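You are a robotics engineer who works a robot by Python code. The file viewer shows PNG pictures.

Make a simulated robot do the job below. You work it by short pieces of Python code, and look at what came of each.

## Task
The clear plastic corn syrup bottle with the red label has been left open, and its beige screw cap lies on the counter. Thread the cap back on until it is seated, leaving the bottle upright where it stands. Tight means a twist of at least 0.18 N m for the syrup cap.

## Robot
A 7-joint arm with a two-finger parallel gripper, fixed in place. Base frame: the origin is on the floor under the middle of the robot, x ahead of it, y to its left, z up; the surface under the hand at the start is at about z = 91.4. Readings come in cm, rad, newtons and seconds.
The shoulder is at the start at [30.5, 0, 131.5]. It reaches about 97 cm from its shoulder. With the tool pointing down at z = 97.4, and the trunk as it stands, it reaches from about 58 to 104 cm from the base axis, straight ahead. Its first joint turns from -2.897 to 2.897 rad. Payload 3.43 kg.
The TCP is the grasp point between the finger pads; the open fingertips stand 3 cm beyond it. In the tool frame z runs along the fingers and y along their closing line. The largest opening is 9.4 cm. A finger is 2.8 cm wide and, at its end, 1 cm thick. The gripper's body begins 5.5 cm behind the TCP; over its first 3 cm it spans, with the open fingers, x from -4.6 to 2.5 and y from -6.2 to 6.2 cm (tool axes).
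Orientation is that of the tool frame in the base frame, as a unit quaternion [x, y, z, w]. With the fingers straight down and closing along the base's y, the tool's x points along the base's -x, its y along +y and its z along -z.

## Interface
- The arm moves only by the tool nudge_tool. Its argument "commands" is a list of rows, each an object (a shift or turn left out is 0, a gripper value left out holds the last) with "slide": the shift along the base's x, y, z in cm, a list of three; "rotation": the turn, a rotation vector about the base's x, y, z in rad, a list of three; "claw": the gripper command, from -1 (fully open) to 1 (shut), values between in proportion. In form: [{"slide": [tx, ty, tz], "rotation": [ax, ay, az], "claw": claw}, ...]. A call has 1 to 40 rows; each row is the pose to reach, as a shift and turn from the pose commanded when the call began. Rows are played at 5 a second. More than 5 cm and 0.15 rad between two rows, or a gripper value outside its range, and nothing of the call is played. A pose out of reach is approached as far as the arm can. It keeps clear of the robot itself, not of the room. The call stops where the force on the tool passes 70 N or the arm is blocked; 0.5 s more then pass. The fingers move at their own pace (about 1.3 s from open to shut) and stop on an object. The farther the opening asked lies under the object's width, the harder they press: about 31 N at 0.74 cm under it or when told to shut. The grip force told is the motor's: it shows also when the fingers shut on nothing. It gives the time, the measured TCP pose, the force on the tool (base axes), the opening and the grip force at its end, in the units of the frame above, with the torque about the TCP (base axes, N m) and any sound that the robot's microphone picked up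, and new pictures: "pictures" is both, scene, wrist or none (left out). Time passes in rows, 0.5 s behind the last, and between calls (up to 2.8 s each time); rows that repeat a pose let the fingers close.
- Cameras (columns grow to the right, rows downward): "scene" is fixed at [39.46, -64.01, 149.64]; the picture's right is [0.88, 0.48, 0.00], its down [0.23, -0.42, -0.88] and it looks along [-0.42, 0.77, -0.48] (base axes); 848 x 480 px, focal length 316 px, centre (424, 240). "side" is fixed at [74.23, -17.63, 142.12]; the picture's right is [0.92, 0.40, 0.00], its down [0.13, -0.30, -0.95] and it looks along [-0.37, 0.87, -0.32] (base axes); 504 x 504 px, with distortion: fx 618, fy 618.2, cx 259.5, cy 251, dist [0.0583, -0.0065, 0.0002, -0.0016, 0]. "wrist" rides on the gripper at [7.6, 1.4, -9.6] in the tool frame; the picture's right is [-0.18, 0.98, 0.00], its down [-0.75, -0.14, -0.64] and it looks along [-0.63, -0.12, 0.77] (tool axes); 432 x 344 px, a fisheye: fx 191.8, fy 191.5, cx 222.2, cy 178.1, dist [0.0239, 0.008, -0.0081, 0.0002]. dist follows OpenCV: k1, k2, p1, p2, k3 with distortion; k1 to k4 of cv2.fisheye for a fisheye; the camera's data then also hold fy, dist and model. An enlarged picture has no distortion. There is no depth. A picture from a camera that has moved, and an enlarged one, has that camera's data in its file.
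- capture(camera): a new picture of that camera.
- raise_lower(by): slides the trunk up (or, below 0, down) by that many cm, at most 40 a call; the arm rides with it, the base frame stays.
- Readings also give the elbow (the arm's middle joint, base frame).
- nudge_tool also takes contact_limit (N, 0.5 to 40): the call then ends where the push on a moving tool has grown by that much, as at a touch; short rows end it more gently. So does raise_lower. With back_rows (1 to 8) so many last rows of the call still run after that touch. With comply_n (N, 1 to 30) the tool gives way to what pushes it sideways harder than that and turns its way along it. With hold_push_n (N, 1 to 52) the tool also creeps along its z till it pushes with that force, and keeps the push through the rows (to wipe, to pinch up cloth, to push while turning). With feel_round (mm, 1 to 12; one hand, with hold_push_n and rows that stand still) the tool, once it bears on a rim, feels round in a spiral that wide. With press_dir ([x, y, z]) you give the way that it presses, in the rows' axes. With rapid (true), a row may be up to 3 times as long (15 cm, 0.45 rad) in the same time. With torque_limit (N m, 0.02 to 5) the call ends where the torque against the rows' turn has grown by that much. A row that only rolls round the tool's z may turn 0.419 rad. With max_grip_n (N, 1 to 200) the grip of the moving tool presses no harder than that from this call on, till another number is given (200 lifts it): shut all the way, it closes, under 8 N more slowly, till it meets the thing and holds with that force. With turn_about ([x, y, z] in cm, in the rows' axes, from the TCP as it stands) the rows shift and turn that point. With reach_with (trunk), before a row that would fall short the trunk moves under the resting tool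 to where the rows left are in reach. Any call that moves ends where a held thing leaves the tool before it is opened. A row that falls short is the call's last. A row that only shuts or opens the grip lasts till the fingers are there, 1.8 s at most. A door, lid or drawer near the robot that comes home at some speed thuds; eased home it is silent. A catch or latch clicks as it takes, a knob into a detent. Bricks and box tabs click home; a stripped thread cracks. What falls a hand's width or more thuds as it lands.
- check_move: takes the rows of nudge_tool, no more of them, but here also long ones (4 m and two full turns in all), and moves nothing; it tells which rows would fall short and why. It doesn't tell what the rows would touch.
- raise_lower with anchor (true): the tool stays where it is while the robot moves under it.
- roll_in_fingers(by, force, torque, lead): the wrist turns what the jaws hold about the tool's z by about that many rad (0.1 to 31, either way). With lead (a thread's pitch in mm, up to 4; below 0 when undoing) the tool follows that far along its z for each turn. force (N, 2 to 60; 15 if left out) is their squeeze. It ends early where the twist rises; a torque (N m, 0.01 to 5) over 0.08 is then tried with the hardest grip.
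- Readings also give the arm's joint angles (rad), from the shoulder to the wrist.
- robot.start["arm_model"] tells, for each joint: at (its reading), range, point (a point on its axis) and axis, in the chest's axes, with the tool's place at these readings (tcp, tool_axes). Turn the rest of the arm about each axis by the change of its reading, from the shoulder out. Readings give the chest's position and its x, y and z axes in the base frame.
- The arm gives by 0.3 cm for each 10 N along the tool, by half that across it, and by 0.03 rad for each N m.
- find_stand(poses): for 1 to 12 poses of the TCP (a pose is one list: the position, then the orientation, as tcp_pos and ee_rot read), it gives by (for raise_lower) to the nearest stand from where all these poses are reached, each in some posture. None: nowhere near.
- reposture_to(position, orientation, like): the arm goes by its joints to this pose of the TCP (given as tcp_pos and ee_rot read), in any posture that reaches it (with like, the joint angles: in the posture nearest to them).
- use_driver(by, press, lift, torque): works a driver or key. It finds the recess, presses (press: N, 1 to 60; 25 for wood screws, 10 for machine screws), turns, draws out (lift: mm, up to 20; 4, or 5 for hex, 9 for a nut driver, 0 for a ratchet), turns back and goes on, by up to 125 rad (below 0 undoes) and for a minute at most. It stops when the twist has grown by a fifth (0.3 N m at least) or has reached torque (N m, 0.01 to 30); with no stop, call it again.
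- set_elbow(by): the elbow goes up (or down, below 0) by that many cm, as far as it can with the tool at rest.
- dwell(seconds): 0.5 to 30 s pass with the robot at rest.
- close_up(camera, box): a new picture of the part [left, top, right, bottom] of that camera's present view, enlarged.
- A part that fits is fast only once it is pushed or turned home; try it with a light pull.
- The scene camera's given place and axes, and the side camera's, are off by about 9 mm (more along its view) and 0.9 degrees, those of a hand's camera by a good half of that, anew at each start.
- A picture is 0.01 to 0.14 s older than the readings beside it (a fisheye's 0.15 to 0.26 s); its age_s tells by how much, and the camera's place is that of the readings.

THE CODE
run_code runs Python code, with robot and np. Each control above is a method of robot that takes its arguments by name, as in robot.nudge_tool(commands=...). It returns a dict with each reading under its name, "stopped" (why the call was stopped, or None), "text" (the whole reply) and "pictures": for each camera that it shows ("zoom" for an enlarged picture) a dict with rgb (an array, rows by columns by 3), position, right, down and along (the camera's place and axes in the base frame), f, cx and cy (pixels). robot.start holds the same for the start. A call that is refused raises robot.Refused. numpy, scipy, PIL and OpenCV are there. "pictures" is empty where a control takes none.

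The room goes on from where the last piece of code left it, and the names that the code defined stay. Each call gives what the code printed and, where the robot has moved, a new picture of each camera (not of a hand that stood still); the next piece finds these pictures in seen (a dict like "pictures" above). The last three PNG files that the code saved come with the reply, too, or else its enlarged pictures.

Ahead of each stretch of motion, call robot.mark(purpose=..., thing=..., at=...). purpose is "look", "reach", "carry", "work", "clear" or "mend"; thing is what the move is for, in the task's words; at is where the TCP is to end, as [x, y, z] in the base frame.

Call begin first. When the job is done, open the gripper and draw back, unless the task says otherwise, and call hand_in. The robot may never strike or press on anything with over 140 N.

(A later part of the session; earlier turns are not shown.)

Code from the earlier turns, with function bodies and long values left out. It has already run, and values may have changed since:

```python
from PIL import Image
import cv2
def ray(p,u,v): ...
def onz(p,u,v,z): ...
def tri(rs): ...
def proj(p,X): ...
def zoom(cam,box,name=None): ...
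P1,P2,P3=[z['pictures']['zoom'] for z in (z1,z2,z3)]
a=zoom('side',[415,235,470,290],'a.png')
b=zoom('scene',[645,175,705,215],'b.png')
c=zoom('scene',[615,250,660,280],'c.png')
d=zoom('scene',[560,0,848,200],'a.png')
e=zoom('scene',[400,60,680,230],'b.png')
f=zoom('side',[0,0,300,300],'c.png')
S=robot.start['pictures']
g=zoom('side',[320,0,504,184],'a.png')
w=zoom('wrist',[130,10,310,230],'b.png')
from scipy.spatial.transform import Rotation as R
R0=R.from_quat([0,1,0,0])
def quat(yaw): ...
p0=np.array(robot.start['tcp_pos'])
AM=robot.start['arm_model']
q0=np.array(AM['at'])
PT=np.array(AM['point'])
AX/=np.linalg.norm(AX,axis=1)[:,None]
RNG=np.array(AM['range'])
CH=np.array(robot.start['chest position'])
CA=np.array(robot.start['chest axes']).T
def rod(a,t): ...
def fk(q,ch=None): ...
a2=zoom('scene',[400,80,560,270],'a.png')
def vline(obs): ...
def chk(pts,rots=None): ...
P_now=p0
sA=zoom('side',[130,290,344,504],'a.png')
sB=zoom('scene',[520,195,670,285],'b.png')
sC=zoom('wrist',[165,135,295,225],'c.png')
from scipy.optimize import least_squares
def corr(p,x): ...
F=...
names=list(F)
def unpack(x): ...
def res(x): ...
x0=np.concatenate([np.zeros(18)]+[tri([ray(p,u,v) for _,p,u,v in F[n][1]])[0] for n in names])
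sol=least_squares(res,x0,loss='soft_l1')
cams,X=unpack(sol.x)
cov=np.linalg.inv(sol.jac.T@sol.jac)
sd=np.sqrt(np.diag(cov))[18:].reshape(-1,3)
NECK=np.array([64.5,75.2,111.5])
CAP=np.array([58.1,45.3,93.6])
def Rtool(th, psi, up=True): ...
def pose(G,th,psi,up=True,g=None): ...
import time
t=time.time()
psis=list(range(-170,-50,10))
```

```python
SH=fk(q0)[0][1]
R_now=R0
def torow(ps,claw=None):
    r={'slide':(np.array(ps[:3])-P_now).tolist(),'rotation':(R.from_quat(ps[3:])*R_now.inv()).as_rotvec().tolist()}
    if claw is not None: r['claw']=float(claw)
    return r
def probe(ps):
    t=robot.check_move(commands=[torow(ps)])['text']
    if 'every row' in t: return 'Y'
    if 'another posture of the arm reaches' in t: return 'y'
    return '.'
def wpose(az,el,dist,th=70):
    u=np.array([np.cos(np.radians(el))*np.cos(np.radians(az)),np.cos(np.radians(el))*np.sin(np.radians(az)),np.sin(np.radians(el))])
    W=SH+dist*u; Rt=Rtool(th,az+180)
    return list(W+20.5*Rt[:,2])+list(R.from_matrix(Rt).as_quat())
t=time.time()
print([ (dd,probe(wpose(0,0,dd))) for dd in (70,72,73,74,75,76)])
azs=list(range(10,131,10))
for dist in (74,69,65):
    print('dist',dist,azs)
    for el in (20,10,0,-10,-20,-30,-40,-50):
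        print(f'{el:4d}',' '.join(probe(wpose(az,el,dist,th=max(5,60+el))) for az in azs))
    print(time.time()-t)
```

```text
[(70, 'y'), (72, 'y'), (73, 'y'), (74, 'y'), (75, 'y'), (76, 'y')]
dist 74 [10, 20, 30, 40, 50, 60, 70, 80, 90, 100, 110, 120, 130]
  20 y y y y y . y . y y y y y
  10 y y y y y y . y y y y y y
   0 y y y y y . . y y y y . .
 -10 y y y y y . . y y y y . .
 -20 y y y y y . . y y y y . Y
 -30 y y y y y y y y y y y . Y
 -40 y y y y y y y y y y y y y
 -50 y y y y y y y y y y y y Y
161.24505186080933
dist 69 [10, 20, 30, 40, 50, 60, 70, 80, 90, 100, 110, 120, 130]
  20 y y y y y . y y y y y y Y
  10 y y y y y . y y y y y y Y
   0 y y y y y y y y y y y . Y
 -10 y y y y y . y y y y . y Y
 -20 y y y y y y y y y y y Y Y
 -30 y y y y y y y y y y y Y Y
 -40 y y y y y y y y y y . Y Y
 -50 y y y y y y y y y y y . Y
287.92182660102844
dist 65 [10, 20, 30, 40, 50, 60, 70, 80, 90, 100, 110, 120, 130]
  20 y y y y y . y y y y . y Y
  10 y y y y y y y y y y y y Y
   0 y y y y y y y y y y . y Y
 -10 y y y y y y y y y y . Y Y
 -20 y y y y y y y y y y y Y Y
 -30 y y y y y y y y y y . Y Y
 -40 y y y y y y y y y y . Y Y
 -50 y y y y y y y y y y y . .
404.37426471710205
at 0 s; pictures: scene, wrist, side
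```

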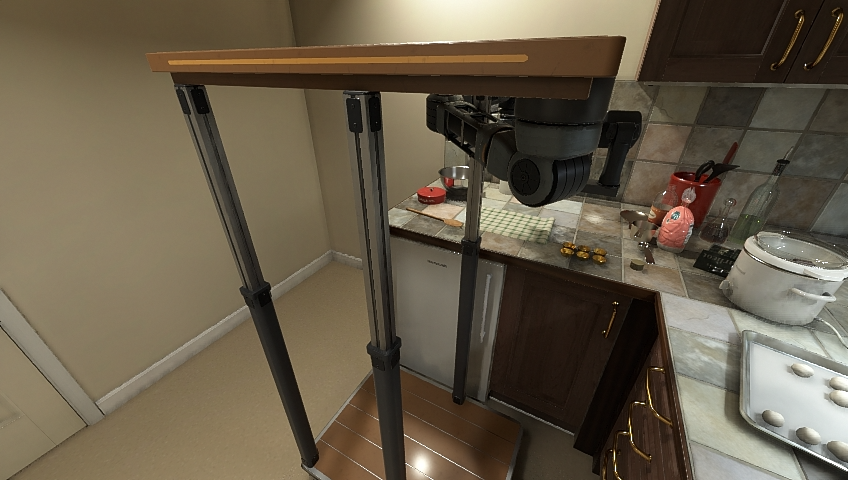

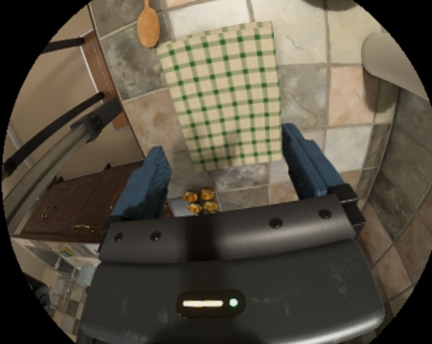

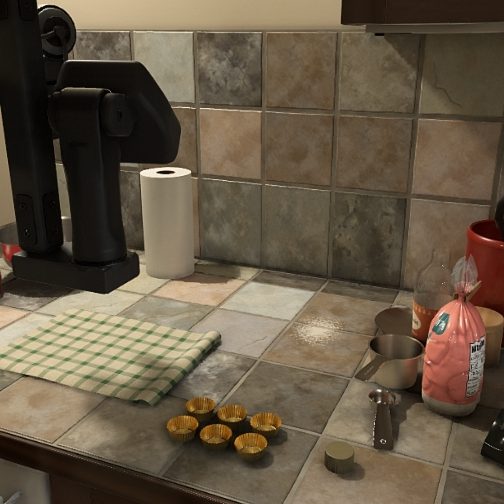

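```python
def boxd(P,lo,hi):
    lo=np.array(lo);hi=np.array(hi);q=np.abs(P-(lo+hi)/2)-(hi-lo)/2
    return np.linalg.norm(np.maximum(q,0),axis=1)+np.minimum(q.max(1),0)
BOX={'FL':([5.2,23.3,0],[9.6,27.7,150]),'FR':([5.2,-27.7,0],[9.6,-23.3,150]),'BL':([-34.4,23.3,0],[-30,27.7,150]),
     'mast':([32,18.8,122.5],[45,26.5,150]),'plate':([-38,-29,147],[37,29,153]),
     'counter':([-40,34,0],[130,105,93.3]),'counter2':([63.5,-90,0],[130,40,92])}
def spheres(q):
    P,tcp,Rt,A=fk(q)
    s=[P[1]+A[2]*t for t in (14,20,26,32)]+[P[3]]+[P[4]+(P[5]-P[4])*t for t in (0,.25,.5,.75,1)]
    r=[6.5,6.5,6,5.5,6,5,4.5,4.5,4.5,4.5]
    for pt,rr in [((0,0,-14),5),((-1,3,-8),4),((-1,-3,-8),4),((7,1.4,-11),3.5),((0,5.3,-3),2),((0,-5.3,-3),2),((0,5.2,1.7),1.5),((0,-5.2,1.7),1.5)]:
        s.append(tcp+Rt@np.array(pt));r.append(rr)
    return np.array(s),np.array(r),tcp,Rt
def clear(q):
    s,r,_,_=spheres(q); return {k:round(float((boxd(s,*v)-r).min()),1) for k,v in BOX.items()}
def ik(ps,qs,j1=None,w=0.01):
    Rg=R.from_quat(ps[3:]).as_matrix()
    def f_(q):
        _,tcp,Rt,_=fk(q)
        r=list(tcp-ps[:3])+list(30*R.from_matrix(Rt@Rg.T).as_rotvec())+list(w*(q-qs))
        if j1 is not None: r.append(3*(q[0]-j1))
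        return r
    s=least_squares(f_,np.clip(qs,RNG[:,0]+1e-3,RNG[:,1]-1e-3),bounds=(RNG[:,0],RNG[:,1]));return s.x,np.linalg.norm(s.fun[:6])
print(clear(q0))
for th in (45,50,55):
  for psi in (-100,-110,-135,-160,-170):
    q,e_=ik(pose(NECK+[0,0,-.5],th,psi),np.array([-1.75,1.5,1.57,1.0,-1.5,-0.8,0]),j1=-1.8)
    print(th,psi,q,round(e_,2),clear(q))
for psi in (-110,-135,-160,-180):
  for qs in ([-1.75,.3,.8,2,0,-1,0],[-1.8,1.7,2.3,1.7,-1.5,-.5,0]):
    q,e_=ik(pose(CAP+[0,0,-1],50,psi),np.array(qs),j1=-1.85)
    print(psi,q,round(e_,2),clear(q),fk(q)[0][3])
```

```text
{'FL': 1.3, 'FR': 25.0, 'BL': 21.9, 'mast': 11.5, 'plate': 3.0, 'counter': 25.8, 'counter2': 54.8}
45 -100 [-1.643  1.5    1.571  1.182 -0.819 -1.116  2.032] 0.05 {'FL': 13.0, 'FR': 35.8, 'BL': 52.6, 'mast': -3.6, 'plate': 9.9, 'counter': 17.0, 'counter2': 33.6}
45 -110 [-1.696  1.499  1.571  1.211 -0.903 -0.998  2.215] 0.03 {'FL': 11.7, 'FR': 35.4, 'BL': 51.2, 'mast': -2.5, 'plate': 10.0, 'counter': 17.0, 'counter2': 33.5}
45 -135 [-1.764  1.501  1.571  1.144 -1.339 -0.77   2.901] 0.01 {'FL': 9.7, 'FR': 34.8, 'BL': 49.0, 'mast': -1.2, 'plate': 9.9, 'counter': 17.0, 'counter2': 34.1}
45 -160 [-1.701  1.51   1.571  0.851 -1.987 -0.864 -2.461] 0.04 {'FL': 11.5, 'FR': 35.3, 'BL': 51.0, 'mast': -2.4, 'plate': 9.8, 'counter': 17.0, 'counter2': 34.7}
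45 -170 [-1.614  1.514  1.571  0.625 -2.182 -1.024 -2.128] 0.12 {'FL': 13.8, 'FR': 36.0, 'BL': 53.2, 'mast': -4.1, 'plate': 9.7, 'counter': 17.0, 'counter2': 34.4}
50 -100 [-1.668  1.471  1.571  1.247 -0.687 -1.104  1.955] 0.04 {'FL': 12.4, 'FR': 35.6, 'BL': 52.0, 'mast': -3.1, 'plate': 10.3, 'counter': 17.0, 'counter2': 32.8}
50 -110 [-1.726  1.47   1.571  1.277 -0.767 -0.968  2.129] 0.02 {'FL': 10.9, 'FR': 35.1, 'BL': 50.2, 'mast': -1.9, 'plate': 10.4, 'counter': 17.0, 'counter2': 32.7}
50 -135 [-1.8    1.537  1.671  1.208 -1.316 -0.618  2.803] 0.0 {'FL': 8.6, 'FR': 34.5, 'BL': 47.9, 'mast': -0.5, 'plate': 9.4, 'counter': 17.0, 'counter2': 33.3}
50 -160 [-1.742  1.487  1.571  0.905 -2.038 -0.781 -2.416] 0.02 {'FL': 10.4, 'FR': 35.0, 'BL': 49.7, 'mast': -1.6, 'plate': 10.1, 'counter': 17.0, 'counter2': 34.7}
50 -170 [-1.655  1.493  1.571  0.675 -2.258 -0.963 -2.078] 0.08 {'FL': 12.7, 'FR': 35.7, 'BL': 52.3, 'mast': -3.3, 'plate': 10.0, 'counter': 17.0, 'counter2': 34.5}
55 -100 [-1.688  1.439  1.571  1.3   -0.551 -1.097  1.886] 0.03 {'FL': 11.9, 'FR': 35.4, 'BL': 51.4, 'mast': -2.7, 'plate': 10.8, 'counter': 17.0, 'counter2': 31.5}
55 -110 [-1.751  1.437  1.572  1.332 -0.625 -0.944  2.046] 0.01 {'FL': 10.1, 'FR': 34.9, 'BL': 49.4, 'mast': -1.5, 'plate': 10.8, 'counter': 17.0, 'counter2': 31.8}
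55 -135 [-1.8    1.661  1.906  1.259 -1.296 -0.37   2.583] 0.0 {'FL': 8.6, 'FR': 34.5, 'BL': 47.9, 'mast': -0.5, 'plate': 7.1, 'counter': 17.0, 'counter2': 32.6}
55 -160 [-1.777  1.461  1.571  0.945 -2.105 -0.704 -2.351] 0.01 {'FL': 9.3, 'FR': 34.7, 'BL': 48.6, 'mast': -0.9, 'plate': 10.5, 'counter': 17.0, 'counter2': 34.6}
55 -170 [-1.687  1.47   1.571  0.711 -2.343 -0.91  -2.01 ] 0.06 {'FL': 11.9, 'FR': 35.4, 'BL': 51.4, 'mast': -2.7, 'plate': 10.4, 'counter': 17.0, 'counter2': 34.5}
-110 [-1.85   1.47   2.21   2.137 -0.201 -1.339  1.158] 0.0 {'FL': 7.0, 'FR': 34.0, 'BL': 46.3, 'mast': 0.5, 'plate': 10.4, 'counter': -1.4, 'counter2': 2.3} [ 22.533  39.24  125.193]
-110 [-1.85   1.47   2.21   2.137 -0.201 -1.339  1.158] 0.0 {'FL': 7.0, 'FR': 34.0, 'BL': 46.3, 'mast': 0.5, 'plate': 10.4, 'counter': -1.4, 'counter2': 2.3} [ 22.535  39.24  125.195]
-135 [-1.85   1.69   2.413  2.132  0.06  -0.859  1.085] 0.0 {'FL': 7.0, 'FR': 34.0, 'BL': 46.3, 'mast': 0.5, 'plate': 6.2, 'counter': -1.4, 'counter2': 1.2} [ 21.885  39.57  133.464]
-135 [-1.85   1.69   2.413  2.132  0.06  -0.859  1.085] 0.0 {'FL': 7.0, 'FR': 34.0, 'BL': 46.3, 'mast': 0.5, 'plate': 6.2, 'counter': -1.4, 'counter2': 1.2} [ 21.886  39.57  133.464]
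-160 [-1.85   0.145  0.62   2.009 -0.706 -1.471 -2.457] 0.0 {'FL': 18.9, 'FR': 26.0, 'BL': 55.8, 'mast': 11.1, 'plate': 22.8, 'counter': -1.4, 'counter2': 2.4} [30.206  9.329 92.154]
-160 [-1.85   1.789  2.522  2.008  0.65  -0.427  0.776] 0.0 {'FL': 7.0, 'FR': 33.8, 'BL': 46.5, 'mast': 0.4, 'plate': 3.1, 'counter': -1.4, 'counter2': 2.4} [ 21.658  39.162 137.184]
-180 [-1.85   0.286  0.614  1.845 -0.968 -1.616 -2.204] 0.0 {'FL': 15.0, 'FR': 27.1, 'BL': 53.3, 'mast': 9.3, 'plate': 22.4, 'counter': -1.4, 'counter2': 4.1} [28.687 14.548 93.8  ]
-180 [-2.038  1.619  2.279  1.845 -2.862 -0.116 -1.585] 0.06 {'FL': 1.1, 'FR': 32.2, 'BL': 40.0, 'mast': 3.5, 'plate': 8.0, 'counter': -1.4, 'counter2': 4.0} [ 14.962  37.439 130.974]
at 0 s; pictures: none, as the robot has not moved
```

```python
fL=zoom('wrist',[105,135,195,225])
fR=zoom('wrist',[265,115,355,205])
for p,n in ((fL,'a.png'),(fR,'b.png')):
    im=cv2.resize(np.clip(p['rgb']*1.6,0,255).astype(np.uint8),None,fx=2,fy=2,interpolation=cv2.INTER_CUBIC)
    y=-4.7 if p is fL else 4.7
    for zz in (3,2,1,0,-1,-2):
        uv=proj(p,[p0+R0.apply([xx,y,zz]) for xx in (-1.4,0,1.4)])*2+.5
        for u in uv: cv2.circle(im,tuple(map(int,u)),3,(255,0,0) if zz else (0,255,0),-1)
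    Image.fromarray(im).save(n)
```

```text
at 0 s; pictures: a.png, b.png
```

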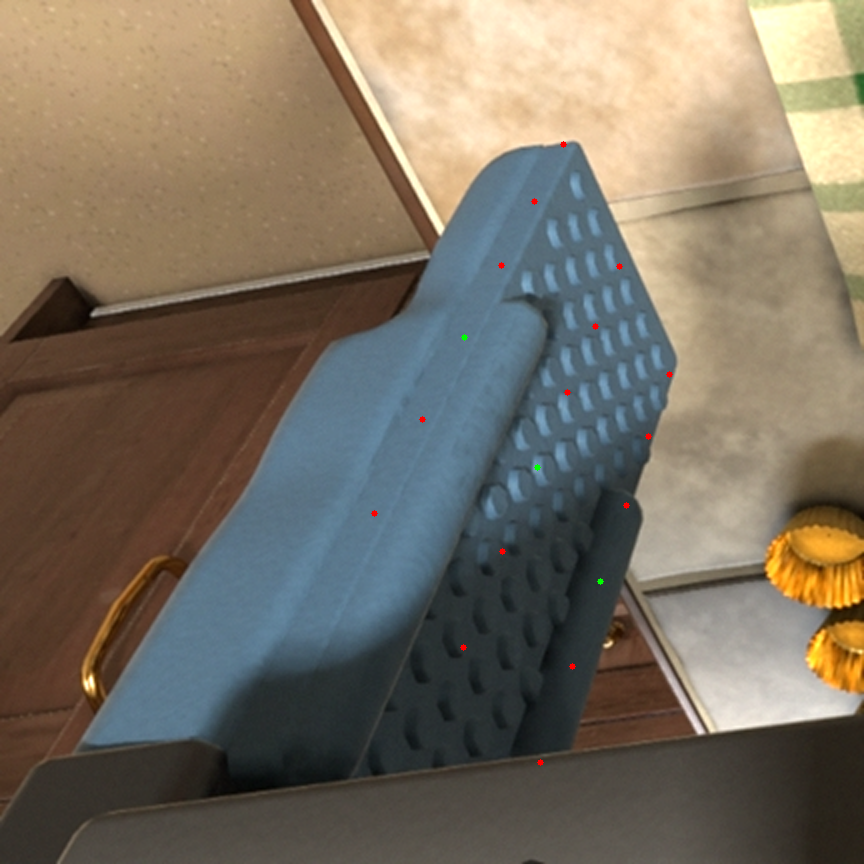

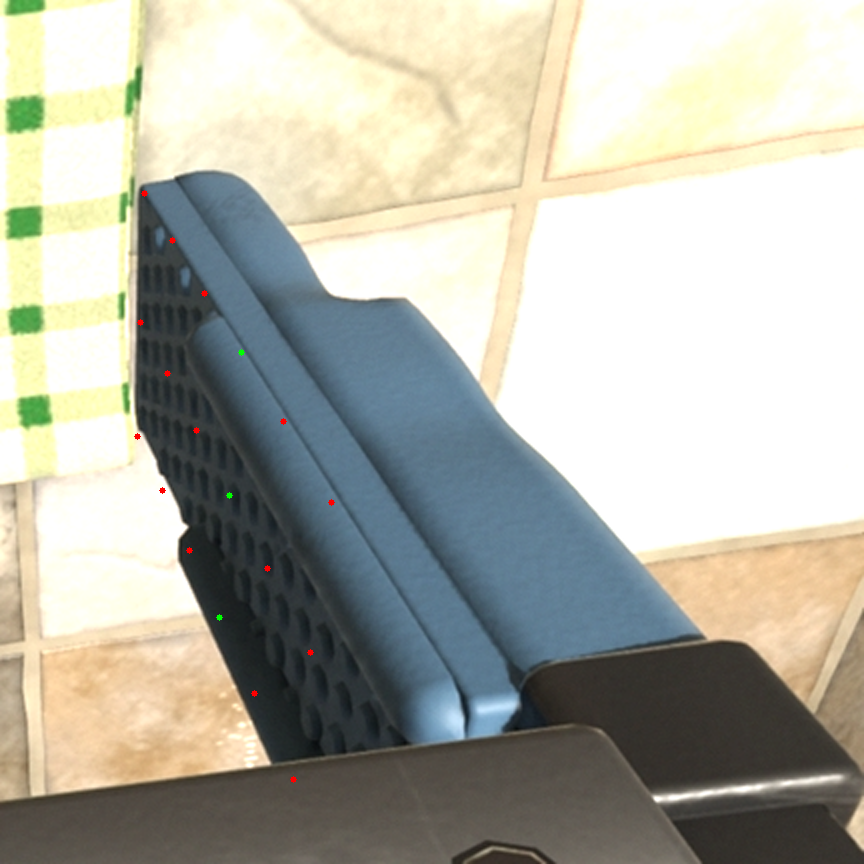

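```python
TH=50; G=np.array([-0.85,0,2.41])
def gp(X,psi,th=TH): return pose(X,th,psi,True,G)
def ik2(ps,qs,idx,val):
    Rg=R.from_quat(ps[3:]).as_matrix()
    def f_(q):
        _,tcp,Rt,_=fk(q)
        return list(tcp-ps[:3])+list(30*R.from_matrix(Rt@Rg.T).as_rotvec())+[3*(q[idx]-val)]
    s=least_squares(f_,np.clip(qs,RNG[:,0]+1e-3,RNG[:,1]-1e-3),bounds=(RNG[:,0],RNG[:,1]));return s.x,np.linalg.norm(s.fun[:6])
for psi in (-120,-140,-160):
  for dz in (8,-1.1):
    for j3 in (0.3,0.6,1.0,1.4):
        q,e_=ik2(gp(CAP+[0,0,dz],psi),np.array([-1.85,.3,.8,2,2.3,1.4,0.6]),2,j3)
        cl=clear(q);print(psi,dz,q,round(e_,2),cl['FL'],cl['mast'],fk(q)[0][3])
for psi in (-110,-135,-165):
    q,e_=ik2(gp(NECK+[0,0,-.5],psi),np.array([-1.75,1.5,1.57,1.0,1.7,0.8,0]),2,1.57);print(psi,q,e_)
```

```text
-120 8 [-2.18   0.714  1.487  2.275  2.862  1.516 -0.724] 1.6 2.9 3.5 [ 18.459  24.148 101.329]
-120 8 [-2.187  0.774  1.54   2.278  2.862  1.497 -0.797] 1.24 1.8 3.6 [ 17.368  25.389 102.834]
-120 8 [-2.189  0.855  1.604  2.281  2.862  1.471 -0.895] 0.8 0.5 3.6 [ 16.112  27.046 105.028]
-120 8 [-2.183  0.946  1.668  2.284  2.862  1.442 -1.004] 0.38 -0.5 3.7 [ 15.022  28.85  107.67 ]
-120 -1.1 [-1.463 -0.005  0.291  2.14   2.862  1.266  0.165] 5.64 23.4 12.3 [31.995  3.485 91.252]
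-120 -1.1 [-1.776  0.004  0.606  2.137  2.862  1.274  0.16 ] 5.64 23.3 12.3 [31.995  3.805 91.28 ]
-120 -1.1 [-2.149  1.124  1.913  2.141  2.862  1.221 -1.257] 2.88 -0.4 5.2 [ 14.05   32.036 112.956]
-120 -1.1 [-2.084  1.249  1.986  2.142  2.862  1.2   -1.424] 2.7 0.5 4.2 [ 15.097  34.684 117.309]
-140 8 [-1.443  0.184  0.3    2.25   2.766  1.589  0.251] 0.0 20.5 5.1 [33.05  10.855 92.626]
-140 8 [-1.712  0.209  0.6    2.25   2.743  1.565  0.192] 0.0 18.4 5.1 [31.058 11.782 92.815]
-140 8 [-2.049  0.297  1.     2.25   2.699  1.51   0.07 ] 0.0 13.9 5.1 [27.073 13.828 93.643]
-140 8 [-2.295  0.562  1.4    2.25   2.624  1.365 -0.209] 0.0 4.1 5.1 [18.798 19.117 97.81 ]
-140 -1.1 [-1.462  0.037  0.3    2.12   2.775  1.35   0.386] 0.0 23.0 12.1 [32.215  5.133 91.434]
-140 -1.1 [-1.753  0.043  0.6    2.12   2.772  1.345  0.373] 0.0 22.5 12.1 [31.772  5.326 91.442]
-140 -1.1 [-2.134  0.064  1.     2.12   2.765  1.333  0.342] 0.0 21.5 12.1 [30.786  5.775 91.484]
-140 -1.1 [-2.466  0.159  1.4    2.12   2.742  1.291  0.235] 0.0 17.8 11.8 [27.403  7.49  91.885]
-160 8 [-1.547  0.263  0.3    2.137  2.427  1.683  0.532] 0.0 18.2 9.0 [31.993 14.129 93.629]
-160 8 [-1.803  0.298  0.6    2.137  2.384  1.624  0.467] 0.0 15.3 9.0 [29.21  15.083 93.989]
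-160 8 [-2.117  0.411  1.     2.138  2.31   1.501  0.346] 0.0 9.6 8.6 [23.952 17.18  95.462]
-160 8 [-2.332  0.706  1.4    2.138  2.203  1.23   0.121] 0.0 -0.5 8.0 [ 14.904  22.02  101.333]
-160 -1.1 [-1.56   0.129  0.3    2.012  2.458  1.506  0.718] 0.0 20.4 11.2 [31.752  8.93  92.081]
-160 -1.1 [-1.831  0.147  0.6    2.012  2.437  1.477  0.682] 0.0 18.9 11.0 [30.293  9.416 92.174]
-160 -1.1 [-2.171  0.209  1.     2.012  2.396  1.414  0.61 ] 0.0 15.8 10.8 [27.313 10.544 92.588]
-160 -1.1 [-2.422  0.407  1.4    2.012  2.314  1.248  0.441] 0.0 8.5 10.0 [20.585 13.867 94.817]
-110 [-1.725  1.475  1.57   1.277  2.37   0.971 -1.011] 3.4957661646161005e-14
-135 [-1.803  1.479  1.57   1.209  1.89   0.689 -0.305] 3.9263088647335763e-14
-165 [-1.704  1.494  1.57   0.8    0.982  0.867  0.899] 3.335886484048038e-14
at 0 s; pictures: none, as the robot has not moved
```

```python
from scipy.optimize import minimize
PSI_P=-150
pre=gp(CAP+[-3,-2,7],PSI_P)
qpre,e_=ik2(pre,np.array([-1.85,.3,.8,2,2.3,1.4,0.6]),2,0.9);print(qpre,e_,clear(qpre))
MARG={'FL':2.5,'FR':3,'BL':3,'mast':2.5,'plate':2.5,'counter':4,'counter2':4}
def seginfo(qa,qb,n=14):
    T=[];C=[]
    for s in np.linspace(0,1,n):
        sp,r,tcp,Rt=spheres(qa+(qb-qa)*s);T.append(tcp)
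        C.append([(boxd(sp,*BOX[k])-r).min()-MARG[k] for k in BOX])
    T=np.array(T);u=T[-1]-T[0];t=np.clip((T-T[0])@u/(u@u),0,1)
    dev=np.linalg.norm(T-T[0]-t[:,None]*u,axis=1).max();sink=min(T[0,2],T[-1,2])-T[:,2].min()
    return T,np.array(C),dev,sink
def cost(x):
    Q=[q0]+list(x.reshape(-1,7))+[qpre];J=0
    for i,(qa,qb) in enumerate(zip(Q[:-1],Q[1:])):
        T,C,dev,sink=seginfo(qa,qb)
        if i==0: C[0]=0
        J+=np.linalg.norm(np.diff(T,axis=0),axis=1).sum()+6*np.linalg.norm(qb-qa)+20*(np.minimum(C,0)**2).sum()+3*max(0,dev-16)**2+10*max(0,sink-3)**2
    return J
best=[]
t=time.time()
for init in ([[-2.8,0.9,0.6,1.9,-0.2,-1.0,0.8],[-2.6,0.0,0.6,1.6,1.5,0.8,0.5]],
             [[-2.8,1.3,1.6,1.7,-0.5,-0.5,0.8],[-2.7,0.3,1.2,1.6,1.5,0.8,0.5]],
             [[-2.8,0.8,0.8,1.3,-1,-1.0,0.8],[-2.7,0.0,0.8,1.9,1.5,1.5,0.5]],
             [[-2.8,0.4,0.4,2.0,-1,-1.7,0.8],[-2.6,-0.2,0.7,2.0,-1.,-1.5,0.5]]):
    s=minimize(cost,np.ravel(init),method='L-BFGS-B',bounds=[(lo+.04,hi-.04) for lo,hi in RNG]*2,options={'maxiter':90})
    best.append((s.fun,s.x.reshape(-1,7)));print(round(s.fun,1),s.x.reshape(-1,7),time.time()-t)
    Q=[q0]+list(s.x.reshape(-1,7))+[qpre]
    for qa,qb in zip(Q[:-1],Q[1:]):
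        T,C,dev,sink=seginfo(qa,qb,40);print('  ',T[-1],C.min(0),round(dev,1),round(sink,1))
```

```text
[-2.114  0.204  0.9    2.272  2.511  1.585  0.354] 2.8148343680028074e-14 {'FL': 16.1, 'FR': 25.8, 'BL': 53.0, 'mast': 6.1, 'plate': 22.7, 'counter': 6.9, 'counter2': 9.8}
1597.5 [[-2.822  1.618  1.216  1.719 -0.833  0.048  1.269]
 [-0.78  -0.02   0.094  2.122  0.61   0.251  1.035]] 45.553444623947144
   [ 15.634  63.928 154.721] [-1.244 19.297 15.562  8.953 -0.167 21.554 50.804] 10.7 0.0
   [ 71.706  30.031 119.59 ] [-6.573 19.297 15.562 -0.676 -0.167  0.674  5.774] 16.5 0.0
   [ 53.974  42.65  102.8  ] [13.557 21.443 50.046  3.558 20.161  2.908  5.774] 4.6 0.0
1055.8 [[-2.822  1.467  1.013  1.894 -1.878  0.04   1.687]
 [ 0.971 -0.719 -1.186  2.526 -0.252 -0.111  1.456]] 70.42443585395813
   [ 17.908  56.084 160.29 ] [-1.244 19.294 15.452  8.953 -0.037 21.65  49.398] 11.8 0.0
   [ 69.442  10.546 122.511] [-6.6   19.294 15.452 -1.897 -0.037  1.055 10.145] 17.6 3.6
   [ 53.974  42.65  102.8  ] [-0.439 14.396 36.684  2.023 16.988  2.908  5.807] 6.3 0.0
814.5 [[-2.821  1.661  1.572  1.551 -1.635 -0.141  0.534]
 [-2.024 -1.426  0.818  2.526  1.357  0.577  0.677]] 106.5239086151123
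   [  6.481  71.107 132.662] [-1.244 19.317 15.347  8.953  0.498 19.783 50.825] 5.1 0.7
   [ 58.73   18.69  115.571] [-4.735 19.317 15.347  2.057  3.34  -0.4    5.669] 17.2 0.0
   [ 53.974  42.65  102.8  ] [13.557 19.603 50.046  3.558  8.468  2.265  4.406] 9.1 0.2
1199.7 [[-2.821  1.117  1.226  1.349 -1.605 -1.288  1.071]
 [-1.766 -0.286  0.352  2.339 -1.246 -0.669  0.744]] 148.287024974823
   [  2.244  59.698 105.113] [-1.244 19.272 14.867  8.953  0.498  4.429 45.507] 0.8 0.0
   [ 50.553  39.949 110.784] [-4.342 18.41  14.943  6.632 12.584 -0.805 12.942] 14.8 0.1
   [ 53.974  42.65  102.8  ] [13.557 18.41  50.046 -1.159 13.322  0.414  5.807] 18.5 0.0
at 0 s; pictures: none, as the robot has not moved
```

```python
KK=[np.array([[0,-a_[2],a_[1]],[a_[2],0,-a_[0]],[-a_[1],a_[0],0]]) for a_ in AX]
TA=np.array(AM['tool_axes']).T; TC=np.array(AM['tcp'])
SPH=[(2,PT[1]+AX[2]*t,r_) for t,r_ in ((14,6.5),(20,6.5),(26,6),(32,5.5),(36,5.5))]+[(2,PT[3],6),(3,(PT[3]+PT[4])/2,5)]
SPH+=[(4,PT[4]+(PT[5]-PT[4])*t,4.5) for t in np.linspace(0,1,7)]
SPH+=[(6,TC+TA@np.array(pt),rr) for pt,rr in [((0,0,-17),5),((0,0,-13),5),((-1,3,-8),4),((-1,-3,-8),4),((7,1.4,-11),3.5),((0,5.3,-3),2),((0,-5.3,-3),2),((0,5.3,-.5),1.8),((0,-5.3,-.5),1.8),((0,5.2,1.7),1.5),((0,-5.2,1.7),1.5),((0,0,0),3)]]
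RAD=np.array([s_[2] for s_ in SPH])
def fkv(Q):
    n=len(Q);Rm=np.tile(np.eye(3),(n,1,1));t=np.zeros((n,3));out=[None]*len(SPH)
    for i in range(7):
        th=Q[:,i]-q0[i];Ri=np.eye(3)+np.sin(th)[:,None,None]*KK[i]+(1-np.cos(th))[:,None,None]*(KK[i]@KK[i])
        t=t+np.einsum('nij,nj->ni',Rm,PT[i]-Ri@PT[i]);Rm=Rm@Ri
        for k,s_ in enumerate(SPH):
            if s_[0]==i: out[k]=Rm@s_[1]+t
    return np.stack(out,1)@CA.T+CH
LO=np.array([v[0] for v in BOX.values()],float);HI=np.array([v[1] for v in BOX.values()],float)
def clv(Pn):
    q=np.abs(Pn[:,:,None,:]-(LO+HI)/2)-(HI-LO)/2
    return (np.linalg.norm(np.maximum(q,0),axis=3)+np.minimum(q.max(3),0)-RAD[None,:,None]).min(1)
MG=np.array([MARG[k] for k in BOX])
def segs(QA,QB,n=24):
    s=np.linspace(0,1,n);Q=QA[:,None]+(QB-QA)[:,None]*s[None,:,None]
    Pn=fkv(Q.reshape(-1,7));C=clv(Pn).reshape(len(QA),n,-1);T=Pn[:,-1].reshape(len(QA),n,3)
    u=T[:,-1]-T[:,0];t=np.clip(np.einsum('knj,kj->kn',T-T[:,:1],u)/((u*u).sum(1)[:,None]+1e-9),0,1)
    dev=np.linalg.norm(T-T[:,:1]-t[:,:,None]*u[:,None],axis=2).max(1);sink=np.minimum(T[:,0,2],T[:,-1,2])-T[:,:,2].min(1)
    return T,C,dev,sink
def costv(Xs,qs,qe):
    k=len(Xs);Q=np.concatenate([np.tile(qs,(k,1,1)),Xs,np.tile(qe,(k,1,1))],1);J=np.zeros(k)
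    for i in range(Q.shape[1]-1):
        T,C,dev,sink=segs(Q[:,i],Q[:,i+1]);C=C-MG
        if i==0: C[:,:3,0]+=np.array([1.4,1.0,.5])
        J+=np.linalg.norm(np.diff(T,axis=1),axis=2).sum(1)+8*np.linalg.norm(Q[:,i+1]-Q[:,i],axis=1)+60*np.maximum(-C,0).max(1).sum(1)+5*np.maximum(0,dev-16)+10*np.maximum(0,sink-3)
    return J
def cma(init,qs,qe,it=70,n=90,sg=0.3,seed=0):
    rng=np.random.default_rng(seed);m=np.ravel(init).astype(float);D=len(m);Cv=np.eye(D)*sg**2;bst=(1e9,None)
    lo=np.tile(RNG[:,0]+.05,D//7);hi=np.tile(RNG[:,1]-.05,D//7)
    for _ in range(it):
        Xs=np.clip(rng.multivariate_normal(m,Cv,n),lo,hi);Xs[0]=np.clip(m,lo,hi);J=costv(Xs.reshape(n,-1,7),qs,qe);o=np.argsort(J)[:n//5]
        if J[o[0]]<bst[0]: bst=(J[o[0]],Xs[o[0]].reshape(-1,7))
        dl=Xs[o]-m;Cv=0.82*Cv+0.18*dl.T@dl/len(o);m=Xs[o].mean(0)
    return bst
def report(Q):
    for qa,qb in zip(Q[:-1],Q[1:]):
        T,C,dev,sink=segs(np.array([qa]),np.array([qb]),80);print('  ',T[0,-1],fk(qb)[2][:,2],C[0].min(0).round(1),dev.round(1),sink.round(1),np.linalg.norm(np.diff(T[0],axis=0),axis=1).sum().round())
best=[];t=time.time()
for init in ([[-2.8,0.6,0.1,1.5,-0.2,-1.6,0.8],[-2.3,-0.5,0.3,1.3,1.5,0.8,0.5]],
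             [[-2.8,0.6,0.1,1.8,-1.5,-1.8,0.8],[-2.6,-0.5,0.3,2.0,-1.,-1.5,0.5]],
             [[-2.8,0.7,0.1,1.6,1,0.3,0.8],[-2.7,-0.4,0.1,1.9,2.5,1.7,0.5]],
             [[-2.8,0.3,0.0,1.8,2,1,0.8]]):
    bs=cma(init,q0,qpre);best.append(bs);print(round(bs[0],1),bs[1],time.time()-t);report([q0]+list(bs[1])+[qpre])
```

```text
205.7 [[-2.812  0.503  0.207  2.144 -0.841 -1.783  1.042]
 [-2.43  -0.93  -0.239  2.505  0.815  0.742  0.809]] 9.044529438018799
   [ -8.995  37.629 115.696] [-0.079  0.819 -0.569] [ 1.3 22.5 13.2 11.5  3.  17.2 41. ] [3.2] [0.] 33.0
   [ 15.826  16.389 108.91 ] [-0.307  0.875  0.375] [ 2.7 20.6 10.2 12.  15.1  8.7  9.7] [14.7] [2.1] 51.0
   [ 53.974  42.65  102.8  ] [ 0.663  0.383 -0.643] [ 3.4 20.6 41.6  6.1 17.4  6.5  9.8] [6.9] [0.] 50.0
575.1 [[-2.811  0.993  1.2    1.577 -2.077 -1.083  1.018]
 [-2.32   0.2    0.915  2.288 -0.918 -0.51   0.83 ]] 17.786346435546875
   [ 17.832  58.975 114.953] [ 0.858  0.461 -0.226] [ 1.3 22.4 20.2 11.5  3.  13.8 47.9] [2.1] [0.8] 15.0
   [ 45.349  50.419 124.119] [0.573 0.723 0.385] [-4.1 22.4 22.8  6.5 16.6  6.6 31.1] [7.] [0.7] 35.0
   [ 53.974  42.65  102.8  ] [ 0.663  0.383 -0.643] [14.3 25.2 51.4  3.  12.9  6.5  9.8] [16.4] [0.] 61.0
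541.1 [[-2.812  0.995  1.335  1.483  0.051  0.225  0.691]
 [-2.361  0.217  0.918  2.138  1.983  1.421  0.265]] 26.3248291015625
   [  6.84   69.305 118.764] [0.307 0.916 0.259] [ 1.3 22.4 20.2 11.5  3.  13.  48. ] [8.3] [1.4] 28.0
   [ 50.054  44.727 105.106] [ 0.894  0.268 -0.358] [-4.  22.4 23.  10.2 16.6  4.9 16.2] [8.8] [0.] 56.0
   [ 53.974  42.65  102.8  ] [ 0.663  0.383 -0.643] [13.  25.2 50.5  6.1 22.6  6.5  9.8] [0.3] [0.] 5.0
563.0 [[-2.812  0.86   0.982  1.39   0.476  0.67   0.77 ]] 32.076088190078735
   [  0.046  63.264 123.947] [0.421 0.788 0.45 ] [ 1.3 22.4 20.  11.5  3.  12.  46.2] [12.8] [1.5] 40.0
   [ 53.974  42.65  102.8  ] [ 0.663  0.383 -0.643] [-4.4 22.4 20.5  6.1 18.1  4.8  9.8] [7.8] [0.] 65.0
at 0 s; pictures: none, as the robot has not moved
```

```python
MG[0]=3.5
bs=cma(best[0][1],q0,qpre,it=90,sg=0.1);print(bs);report([q0]+list(bs[1])+[qpre])
VIA=list(bs[1])+[qpre]
def upd(r):
    global P_now,R_now,Q_now,last
    last=r;P_now=np.array(r['tcp_pos']);R_now=R.from_quat(r['ee_rot']);Q_now=np.array(r['joint angles']);return r
def goq(q):
    _,tcp,Rt,_=fk(q)
    r=robot.reposture_to(position=tcp.tolist(),orientation=R.from_matrix(Rt).as_quat().tolist(),like=list(map(float,q)))
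    print(r['text']);return upd(r)
robot.mark(purpose='reach',thing='the beige screw cap',at=pre[:3])
try: r=goq(VIA[0])
except robot.Refused as ex: print('refused',ex)
```

```text
(np.float64(267.01099669567793), array([[-2.812,  0.478,  0.127,  2.254, -0.829, -1.851,  1.243],
       [-2.489, -0.968, -0.146,  2.515,  0.764,  0.753,  1.281]]))
   [ -8.56   33.746 117.318] [-0.147  0.819 -0.554] [ 1.3 22.5 13.6 11.5  3.  18.1 40.6] [3.7] [0.] 36.0
   [ 17.544  16.83  109.608] [-0.337  0.842  0.42 ] [ 3.5 22.5 11.5 12.  13.8 10.2  8.7] [13.8] [1.7] 49.0
   [ 53.974  42.65  102.8  ] [ 0.663  0.383 -0.643] [ 3.8 22.8 41.9  5.2 17.   6.5  9.4] [6.7] [0.] 48.0
refused it found no way there; nothing moved
at 0 s; pictures: scene, wrist, side
```

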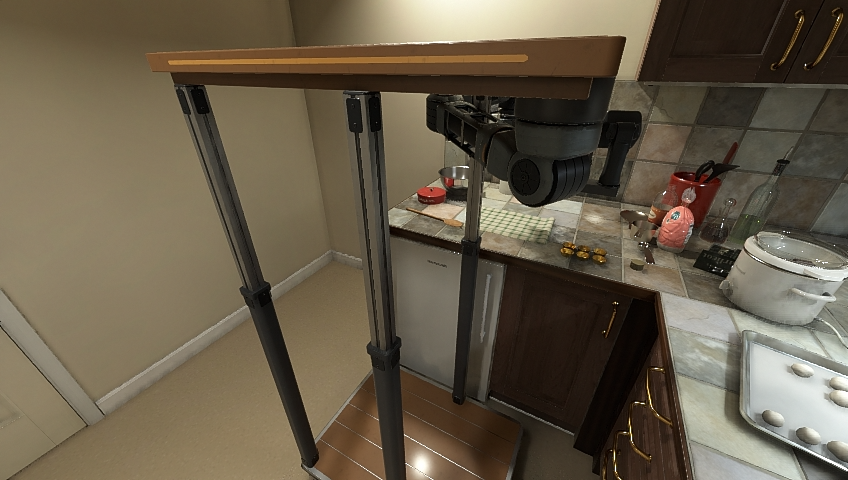

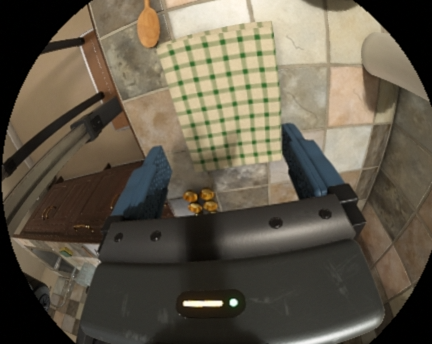

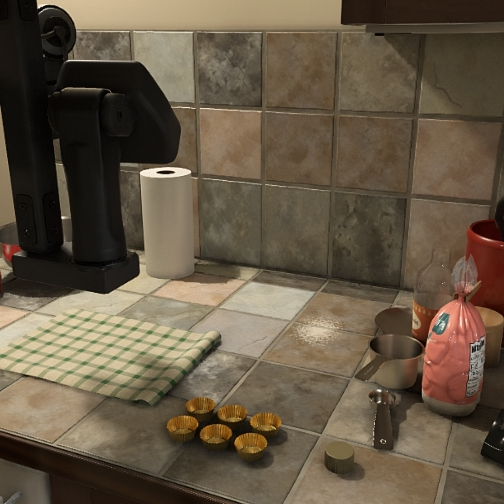

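```python
def qpose(q):
    _,tcp,Rt,_=fk(q);return tcp.tolist()+R.from_matrix(Rt).as_quat().tolist()
Q=[q0]+VIA
path=[qpose(qa+(qb-qa)*s) for qa,qb in zip(Q[:-1],Q[1:]) for s in np.linspace(0,1,13)[1:]]
r=robot.check_move(commands=[torow(p) for p in path]);print(r['text'])
for v in VIA:
    print(robot.check_move(commands=[torow(qpose(v))])['text']); print(robot.find_stand(poses=[qpose(v)])['text'])
```

```text
every row is in reach
every row is in reach
by: 0.0
would fall short: row 1 (row 1: the arm would meet the robot's body; short by 34.6 cm and 1.606 rad; another posture of the arm reaches the last pose; with reach_with the robot looks for a place from which the rows are in reach)
by: 0.0
would fall short: row 1 (row 1: the arm would meet the robot's body; short by 34.9 cm and 1.763 rad; another posture of the arm reaches the last pose; with reach_with the robot looks for a place from which the rows are in reach)
by: 0.0
at 0 s; pictures: scene, wrist, side
```

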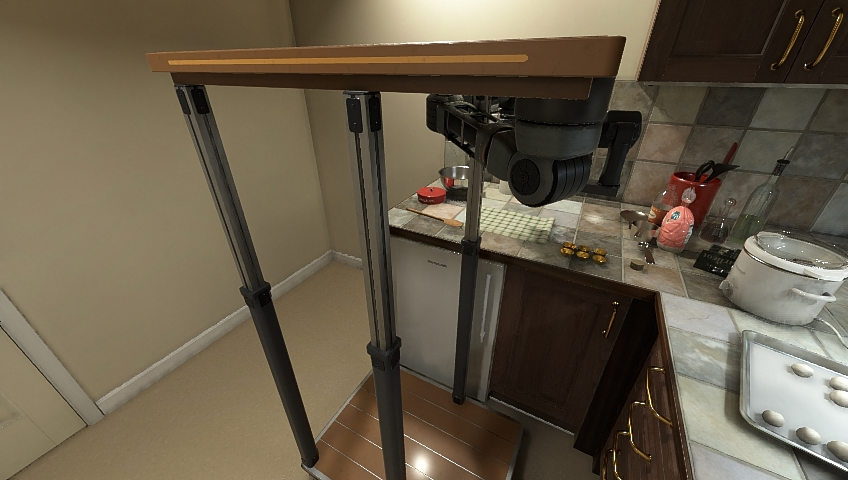

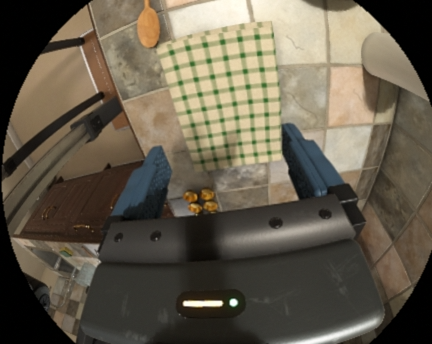

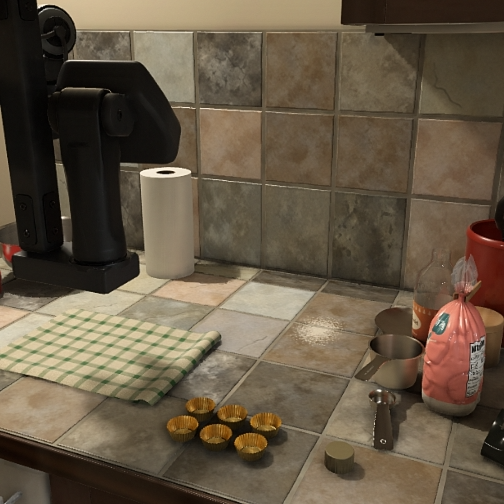

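```python
from scipy.ndimage import gaussian_filter1d
def dist_rows(ps):
    P=np.array([p[:3] for p in ps]);Rr=R.from_quat([p[3:] for p in ps])
    return np.linalg.norm(np.diff(P,axis=0),axis=1),(Rr[1:]*Rr[:-1].inv()).magnitude()
def resample(ps,ds=4.5,da=0.135,n=None):
    from scipy.spatial.transform import Slerp
    dl,dr=dist_rows(ps);u=np.concatenate([[0],np.cumsum(np.maximum(dl/ds,dr/da)+1e-9)])
    n=n or int(np.ceil(u[-1]));s=np.linspace(0,u[-1],n+1)[1:]
    P=np.array([p[:3] for p in ps]);Pn=np.stack([np.interp(s,u,P[:,i]) for i in range(3)],1)
    Qn=Slerp(u,R.from_quat([p[3:] for p in ps]))(np.minimum(s,u[-1])).as_quat()
    return [list(map(float,np.r_[a_,b_])) for a_,b_ in zip(Pn,Qn)]
QD=np.array([q0]+[qa+(qb-qa)*s for qa,qb in zip(Q[:-1],Q[1:]) for s in np.linspace(0,1,61)[1:]])
pad=20;QE=np.concatenate([2*QD[0]-QD[pad:0:-1],QD,2*QD[-1]-QD[-2:-pad-2:-1]])
QS=gaussian_filter1d(QE,6,axis=0)[pad:-pad]
print(clv(fkv(QS[5:])).min(0))
dense=[qpose(q) for q in QS]
print([x.sum() for x in dist_rows(dense)],len(resample(dense)))
head=resample(dense,n=27)
tail=[gp(CAP+[0,0,-1.1],PSI_P),gp(CAP+[0,0,8],PSI_P),gp([58,55,111],-140),gp([60,70,115],-125),gp(NECK+[0,0,3],-112)]+[gp(NECK+[0,0,-.5],ps_) for ps_ in (-112,-125,-140,-150,-160,-165,-135,-110)]
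print(robot.check_move(commands=[torow(p) for p in head+tail])['text'])
```

```text
[ 1.211 22.644 11.507  5.161  6.436  6.5    8.769]
[np.float64(130.09050224337062), np.float64(6.133606018066985)] 46
would fall short: row 31 (row 31: the arm would meet the robot's body; short by 0.7 cm and 0.017 rad; another posture of the arm reaches the last pose; with reach_with the robot looks for a place from which the rows are in reach)
at 0 s; pictures: scene, wrist, side
```

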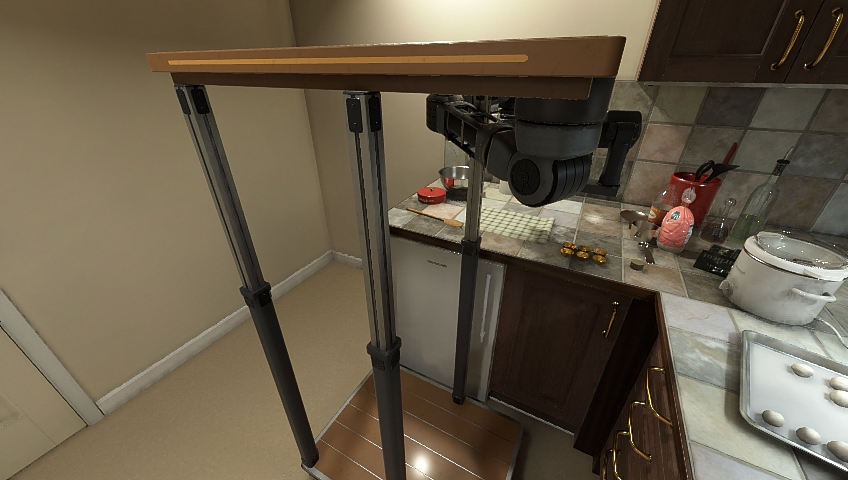

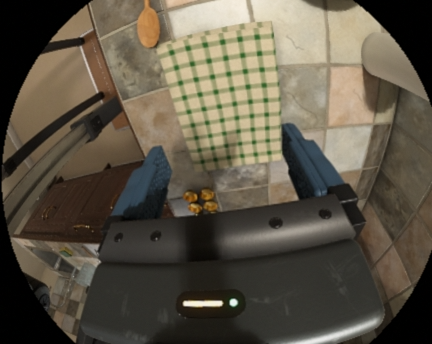

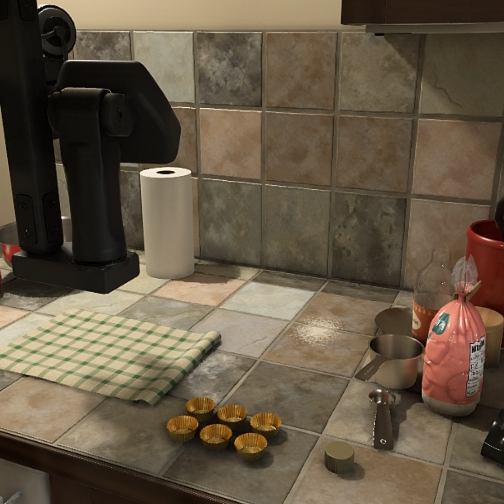

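```python
def claw_w(wd): return 1-2*wd/9.4
def go(ps,claw=None,show=True,**kw):
    global P_now,R_now
    cl=claw if isinstance(claw,(list,np.ndarray)) else [claw]*len(ps)
    r=robot.nudge_tool(commands=[torow(p,c_) for p,c_ in zip(ps,cl)],**kw)
    if show: print(r['text'])
    upd(r);return r
rows=resample(dense)
c_=robot.check_move(commands=[torow(p) for p in rows[:34]+rows[35::2]]);print(c_['text'])
if 'every row' in c_['text']:
    robot.mark(purpose='reach',thing='the beige screw cap',at=pre[:3])
    r=go(rows[:34],claw_w(6.2))
    print(r['stopped'],rows[33])
```

```text
every row is in reach
clock: 8.1
tcp_pos: [28.66, 30.45, 111.35]
ee_rot: [0.321, 0.412, 0.802, -0.291]
force: [0.6, -0.3, -0.5]
torque: [0.0, 0.0, 0.0]
width: 6.2
gripper_force: 0.1
joint angles: [-1.707, -0.646, -0.197, 2.457, 0.962, 0.583, 1.285]
elbow: [32.85, -20.96, 97.13]
joints allow a turn about the tool's z of: [1.92, -2.443]
trunk travel left (down, up): [-43.0, 6.0]
chest position: [30.61, -0.05, 131.5]
chest axes: [[1.0, 0.0, -0.001], [0.0, 1.0, -0.0001], [0.001, 0.0001, 1.0]]
None [28.668487937992737, 30.556310116836194, 110.946534207985, 0.3211637963907151, 0.4128160918416335, 0.8021102448205946, -0.2881941105545864]
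at 8 s; pictures: scene, wrist, side
```

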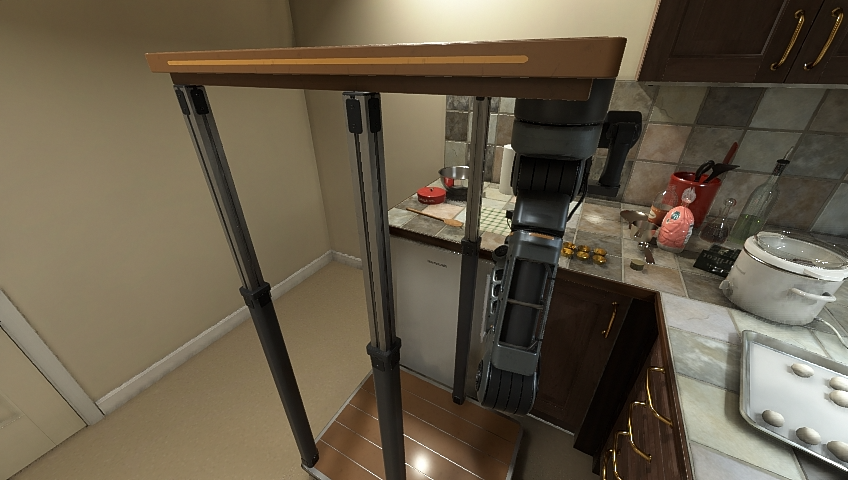

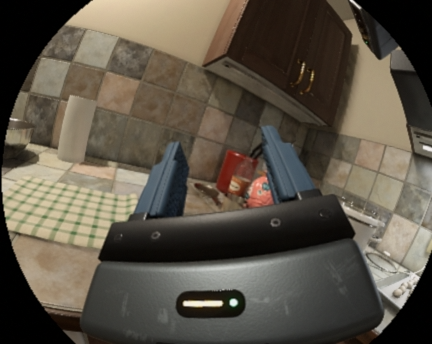

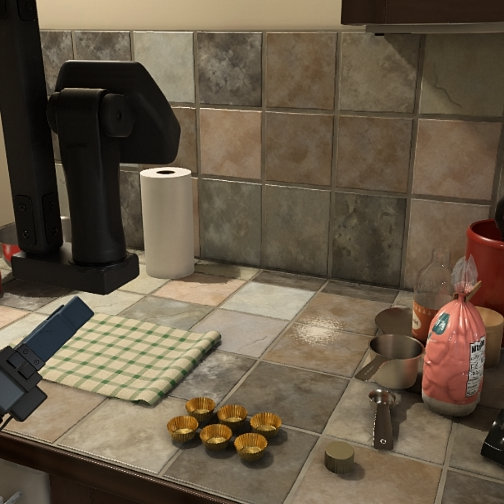

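```python
ST1=dict(P=P_now.copy(),R=R_now)
w1=zoom('wrist',[210,140,280,210],'a.png')
s1=zoom('side',[0,280,150,430],'b.png')
w1b=zoom('wrist',[140,100,310,230],'c.png')
print(proj(w1,[NECK,[69.2,68.3,113.8]]))
print(fk(Q_now,np.array(last['chest position']))[1])
```

```text
[[238.448 104.607]
 [384.418 114.55 ]]
[ 28.526  30.275 111.454]
at 8 s; pictures: a.png, b.png, c.png
```

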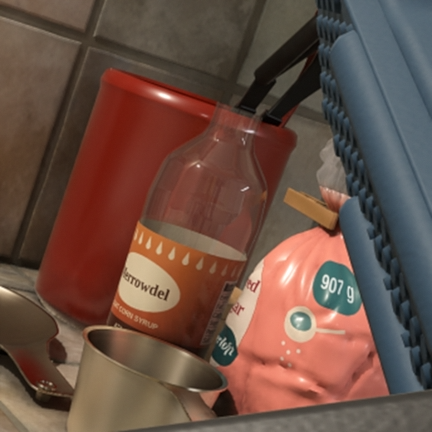

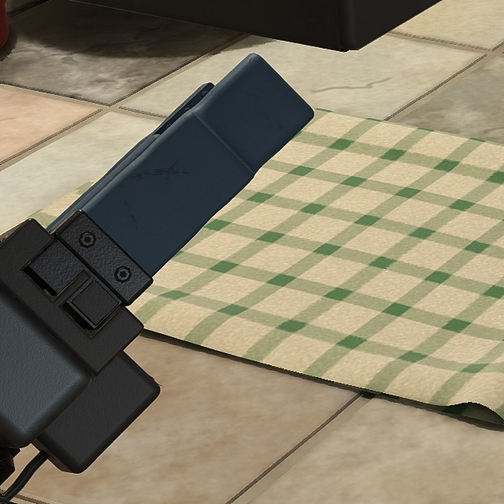

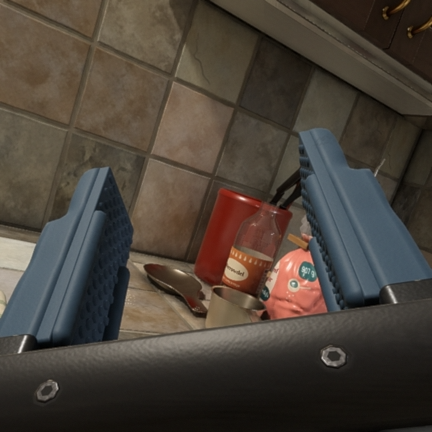

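```python
w1n=zoom('wrist',[232,150,262,180])
c_=robot.check_move(commands=[torow(p) for p in rows[34:]+tail]);print(c_['text'])
r=go(rows[34:])
ST2=dict(P=P_now.copy(),R=R_now)
uv=proj(robot.capture(camera='wrist')['pictures']['wrist'],CAP)[0];print(uv)
w2=zoom('wrist',[uv[0]-35,uv[1]-35,uv[0]+35,uv[1]+35],'a.png')
s2=zoom('side',[190,290,390,490],'b.png')
Image.fromarray(w1n['rgb']).save('c.png')
```

```text
would fall short: row 17, 23 (row 17: the arm would meet the robot's body; short by 1.0 cm and 0.035 rad; another posture of the arm reaches the last pose; with reach_with the robot looks for a place from which the rows are in reach)
clock: 11.4
tcp_pos: [53.81, 42.74, 102.61]
ee_rot: [0.876, 0.239, 0.406, -0.107]
force: [0.0, -0.1, 0.0]
torque: [0.02, 0.02, -0.02]
width: 6.2
gripper_force: 0.0
joint angles: [-0.979, 0.141, -0.346, 2.272, 2.595, 1.712, 0.527]
elbow: [34.72, 8.67, 92.22]
joints allow a turn about the tool's z of: [2.443, -3.491]
trunk travel left (down, up): [-43.0, 6.0]
chest position: [30.62, 0.11, 131.43]
chest axes: [[1.0, 0.0, -0.0012], [0.0, 1.0, -0.0007], [0.0012, 0.0007, 1.0]]
[226.233 146.588]
at 11 s; pictures: scene, wrist, side, a.png, b.png, c.png
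```

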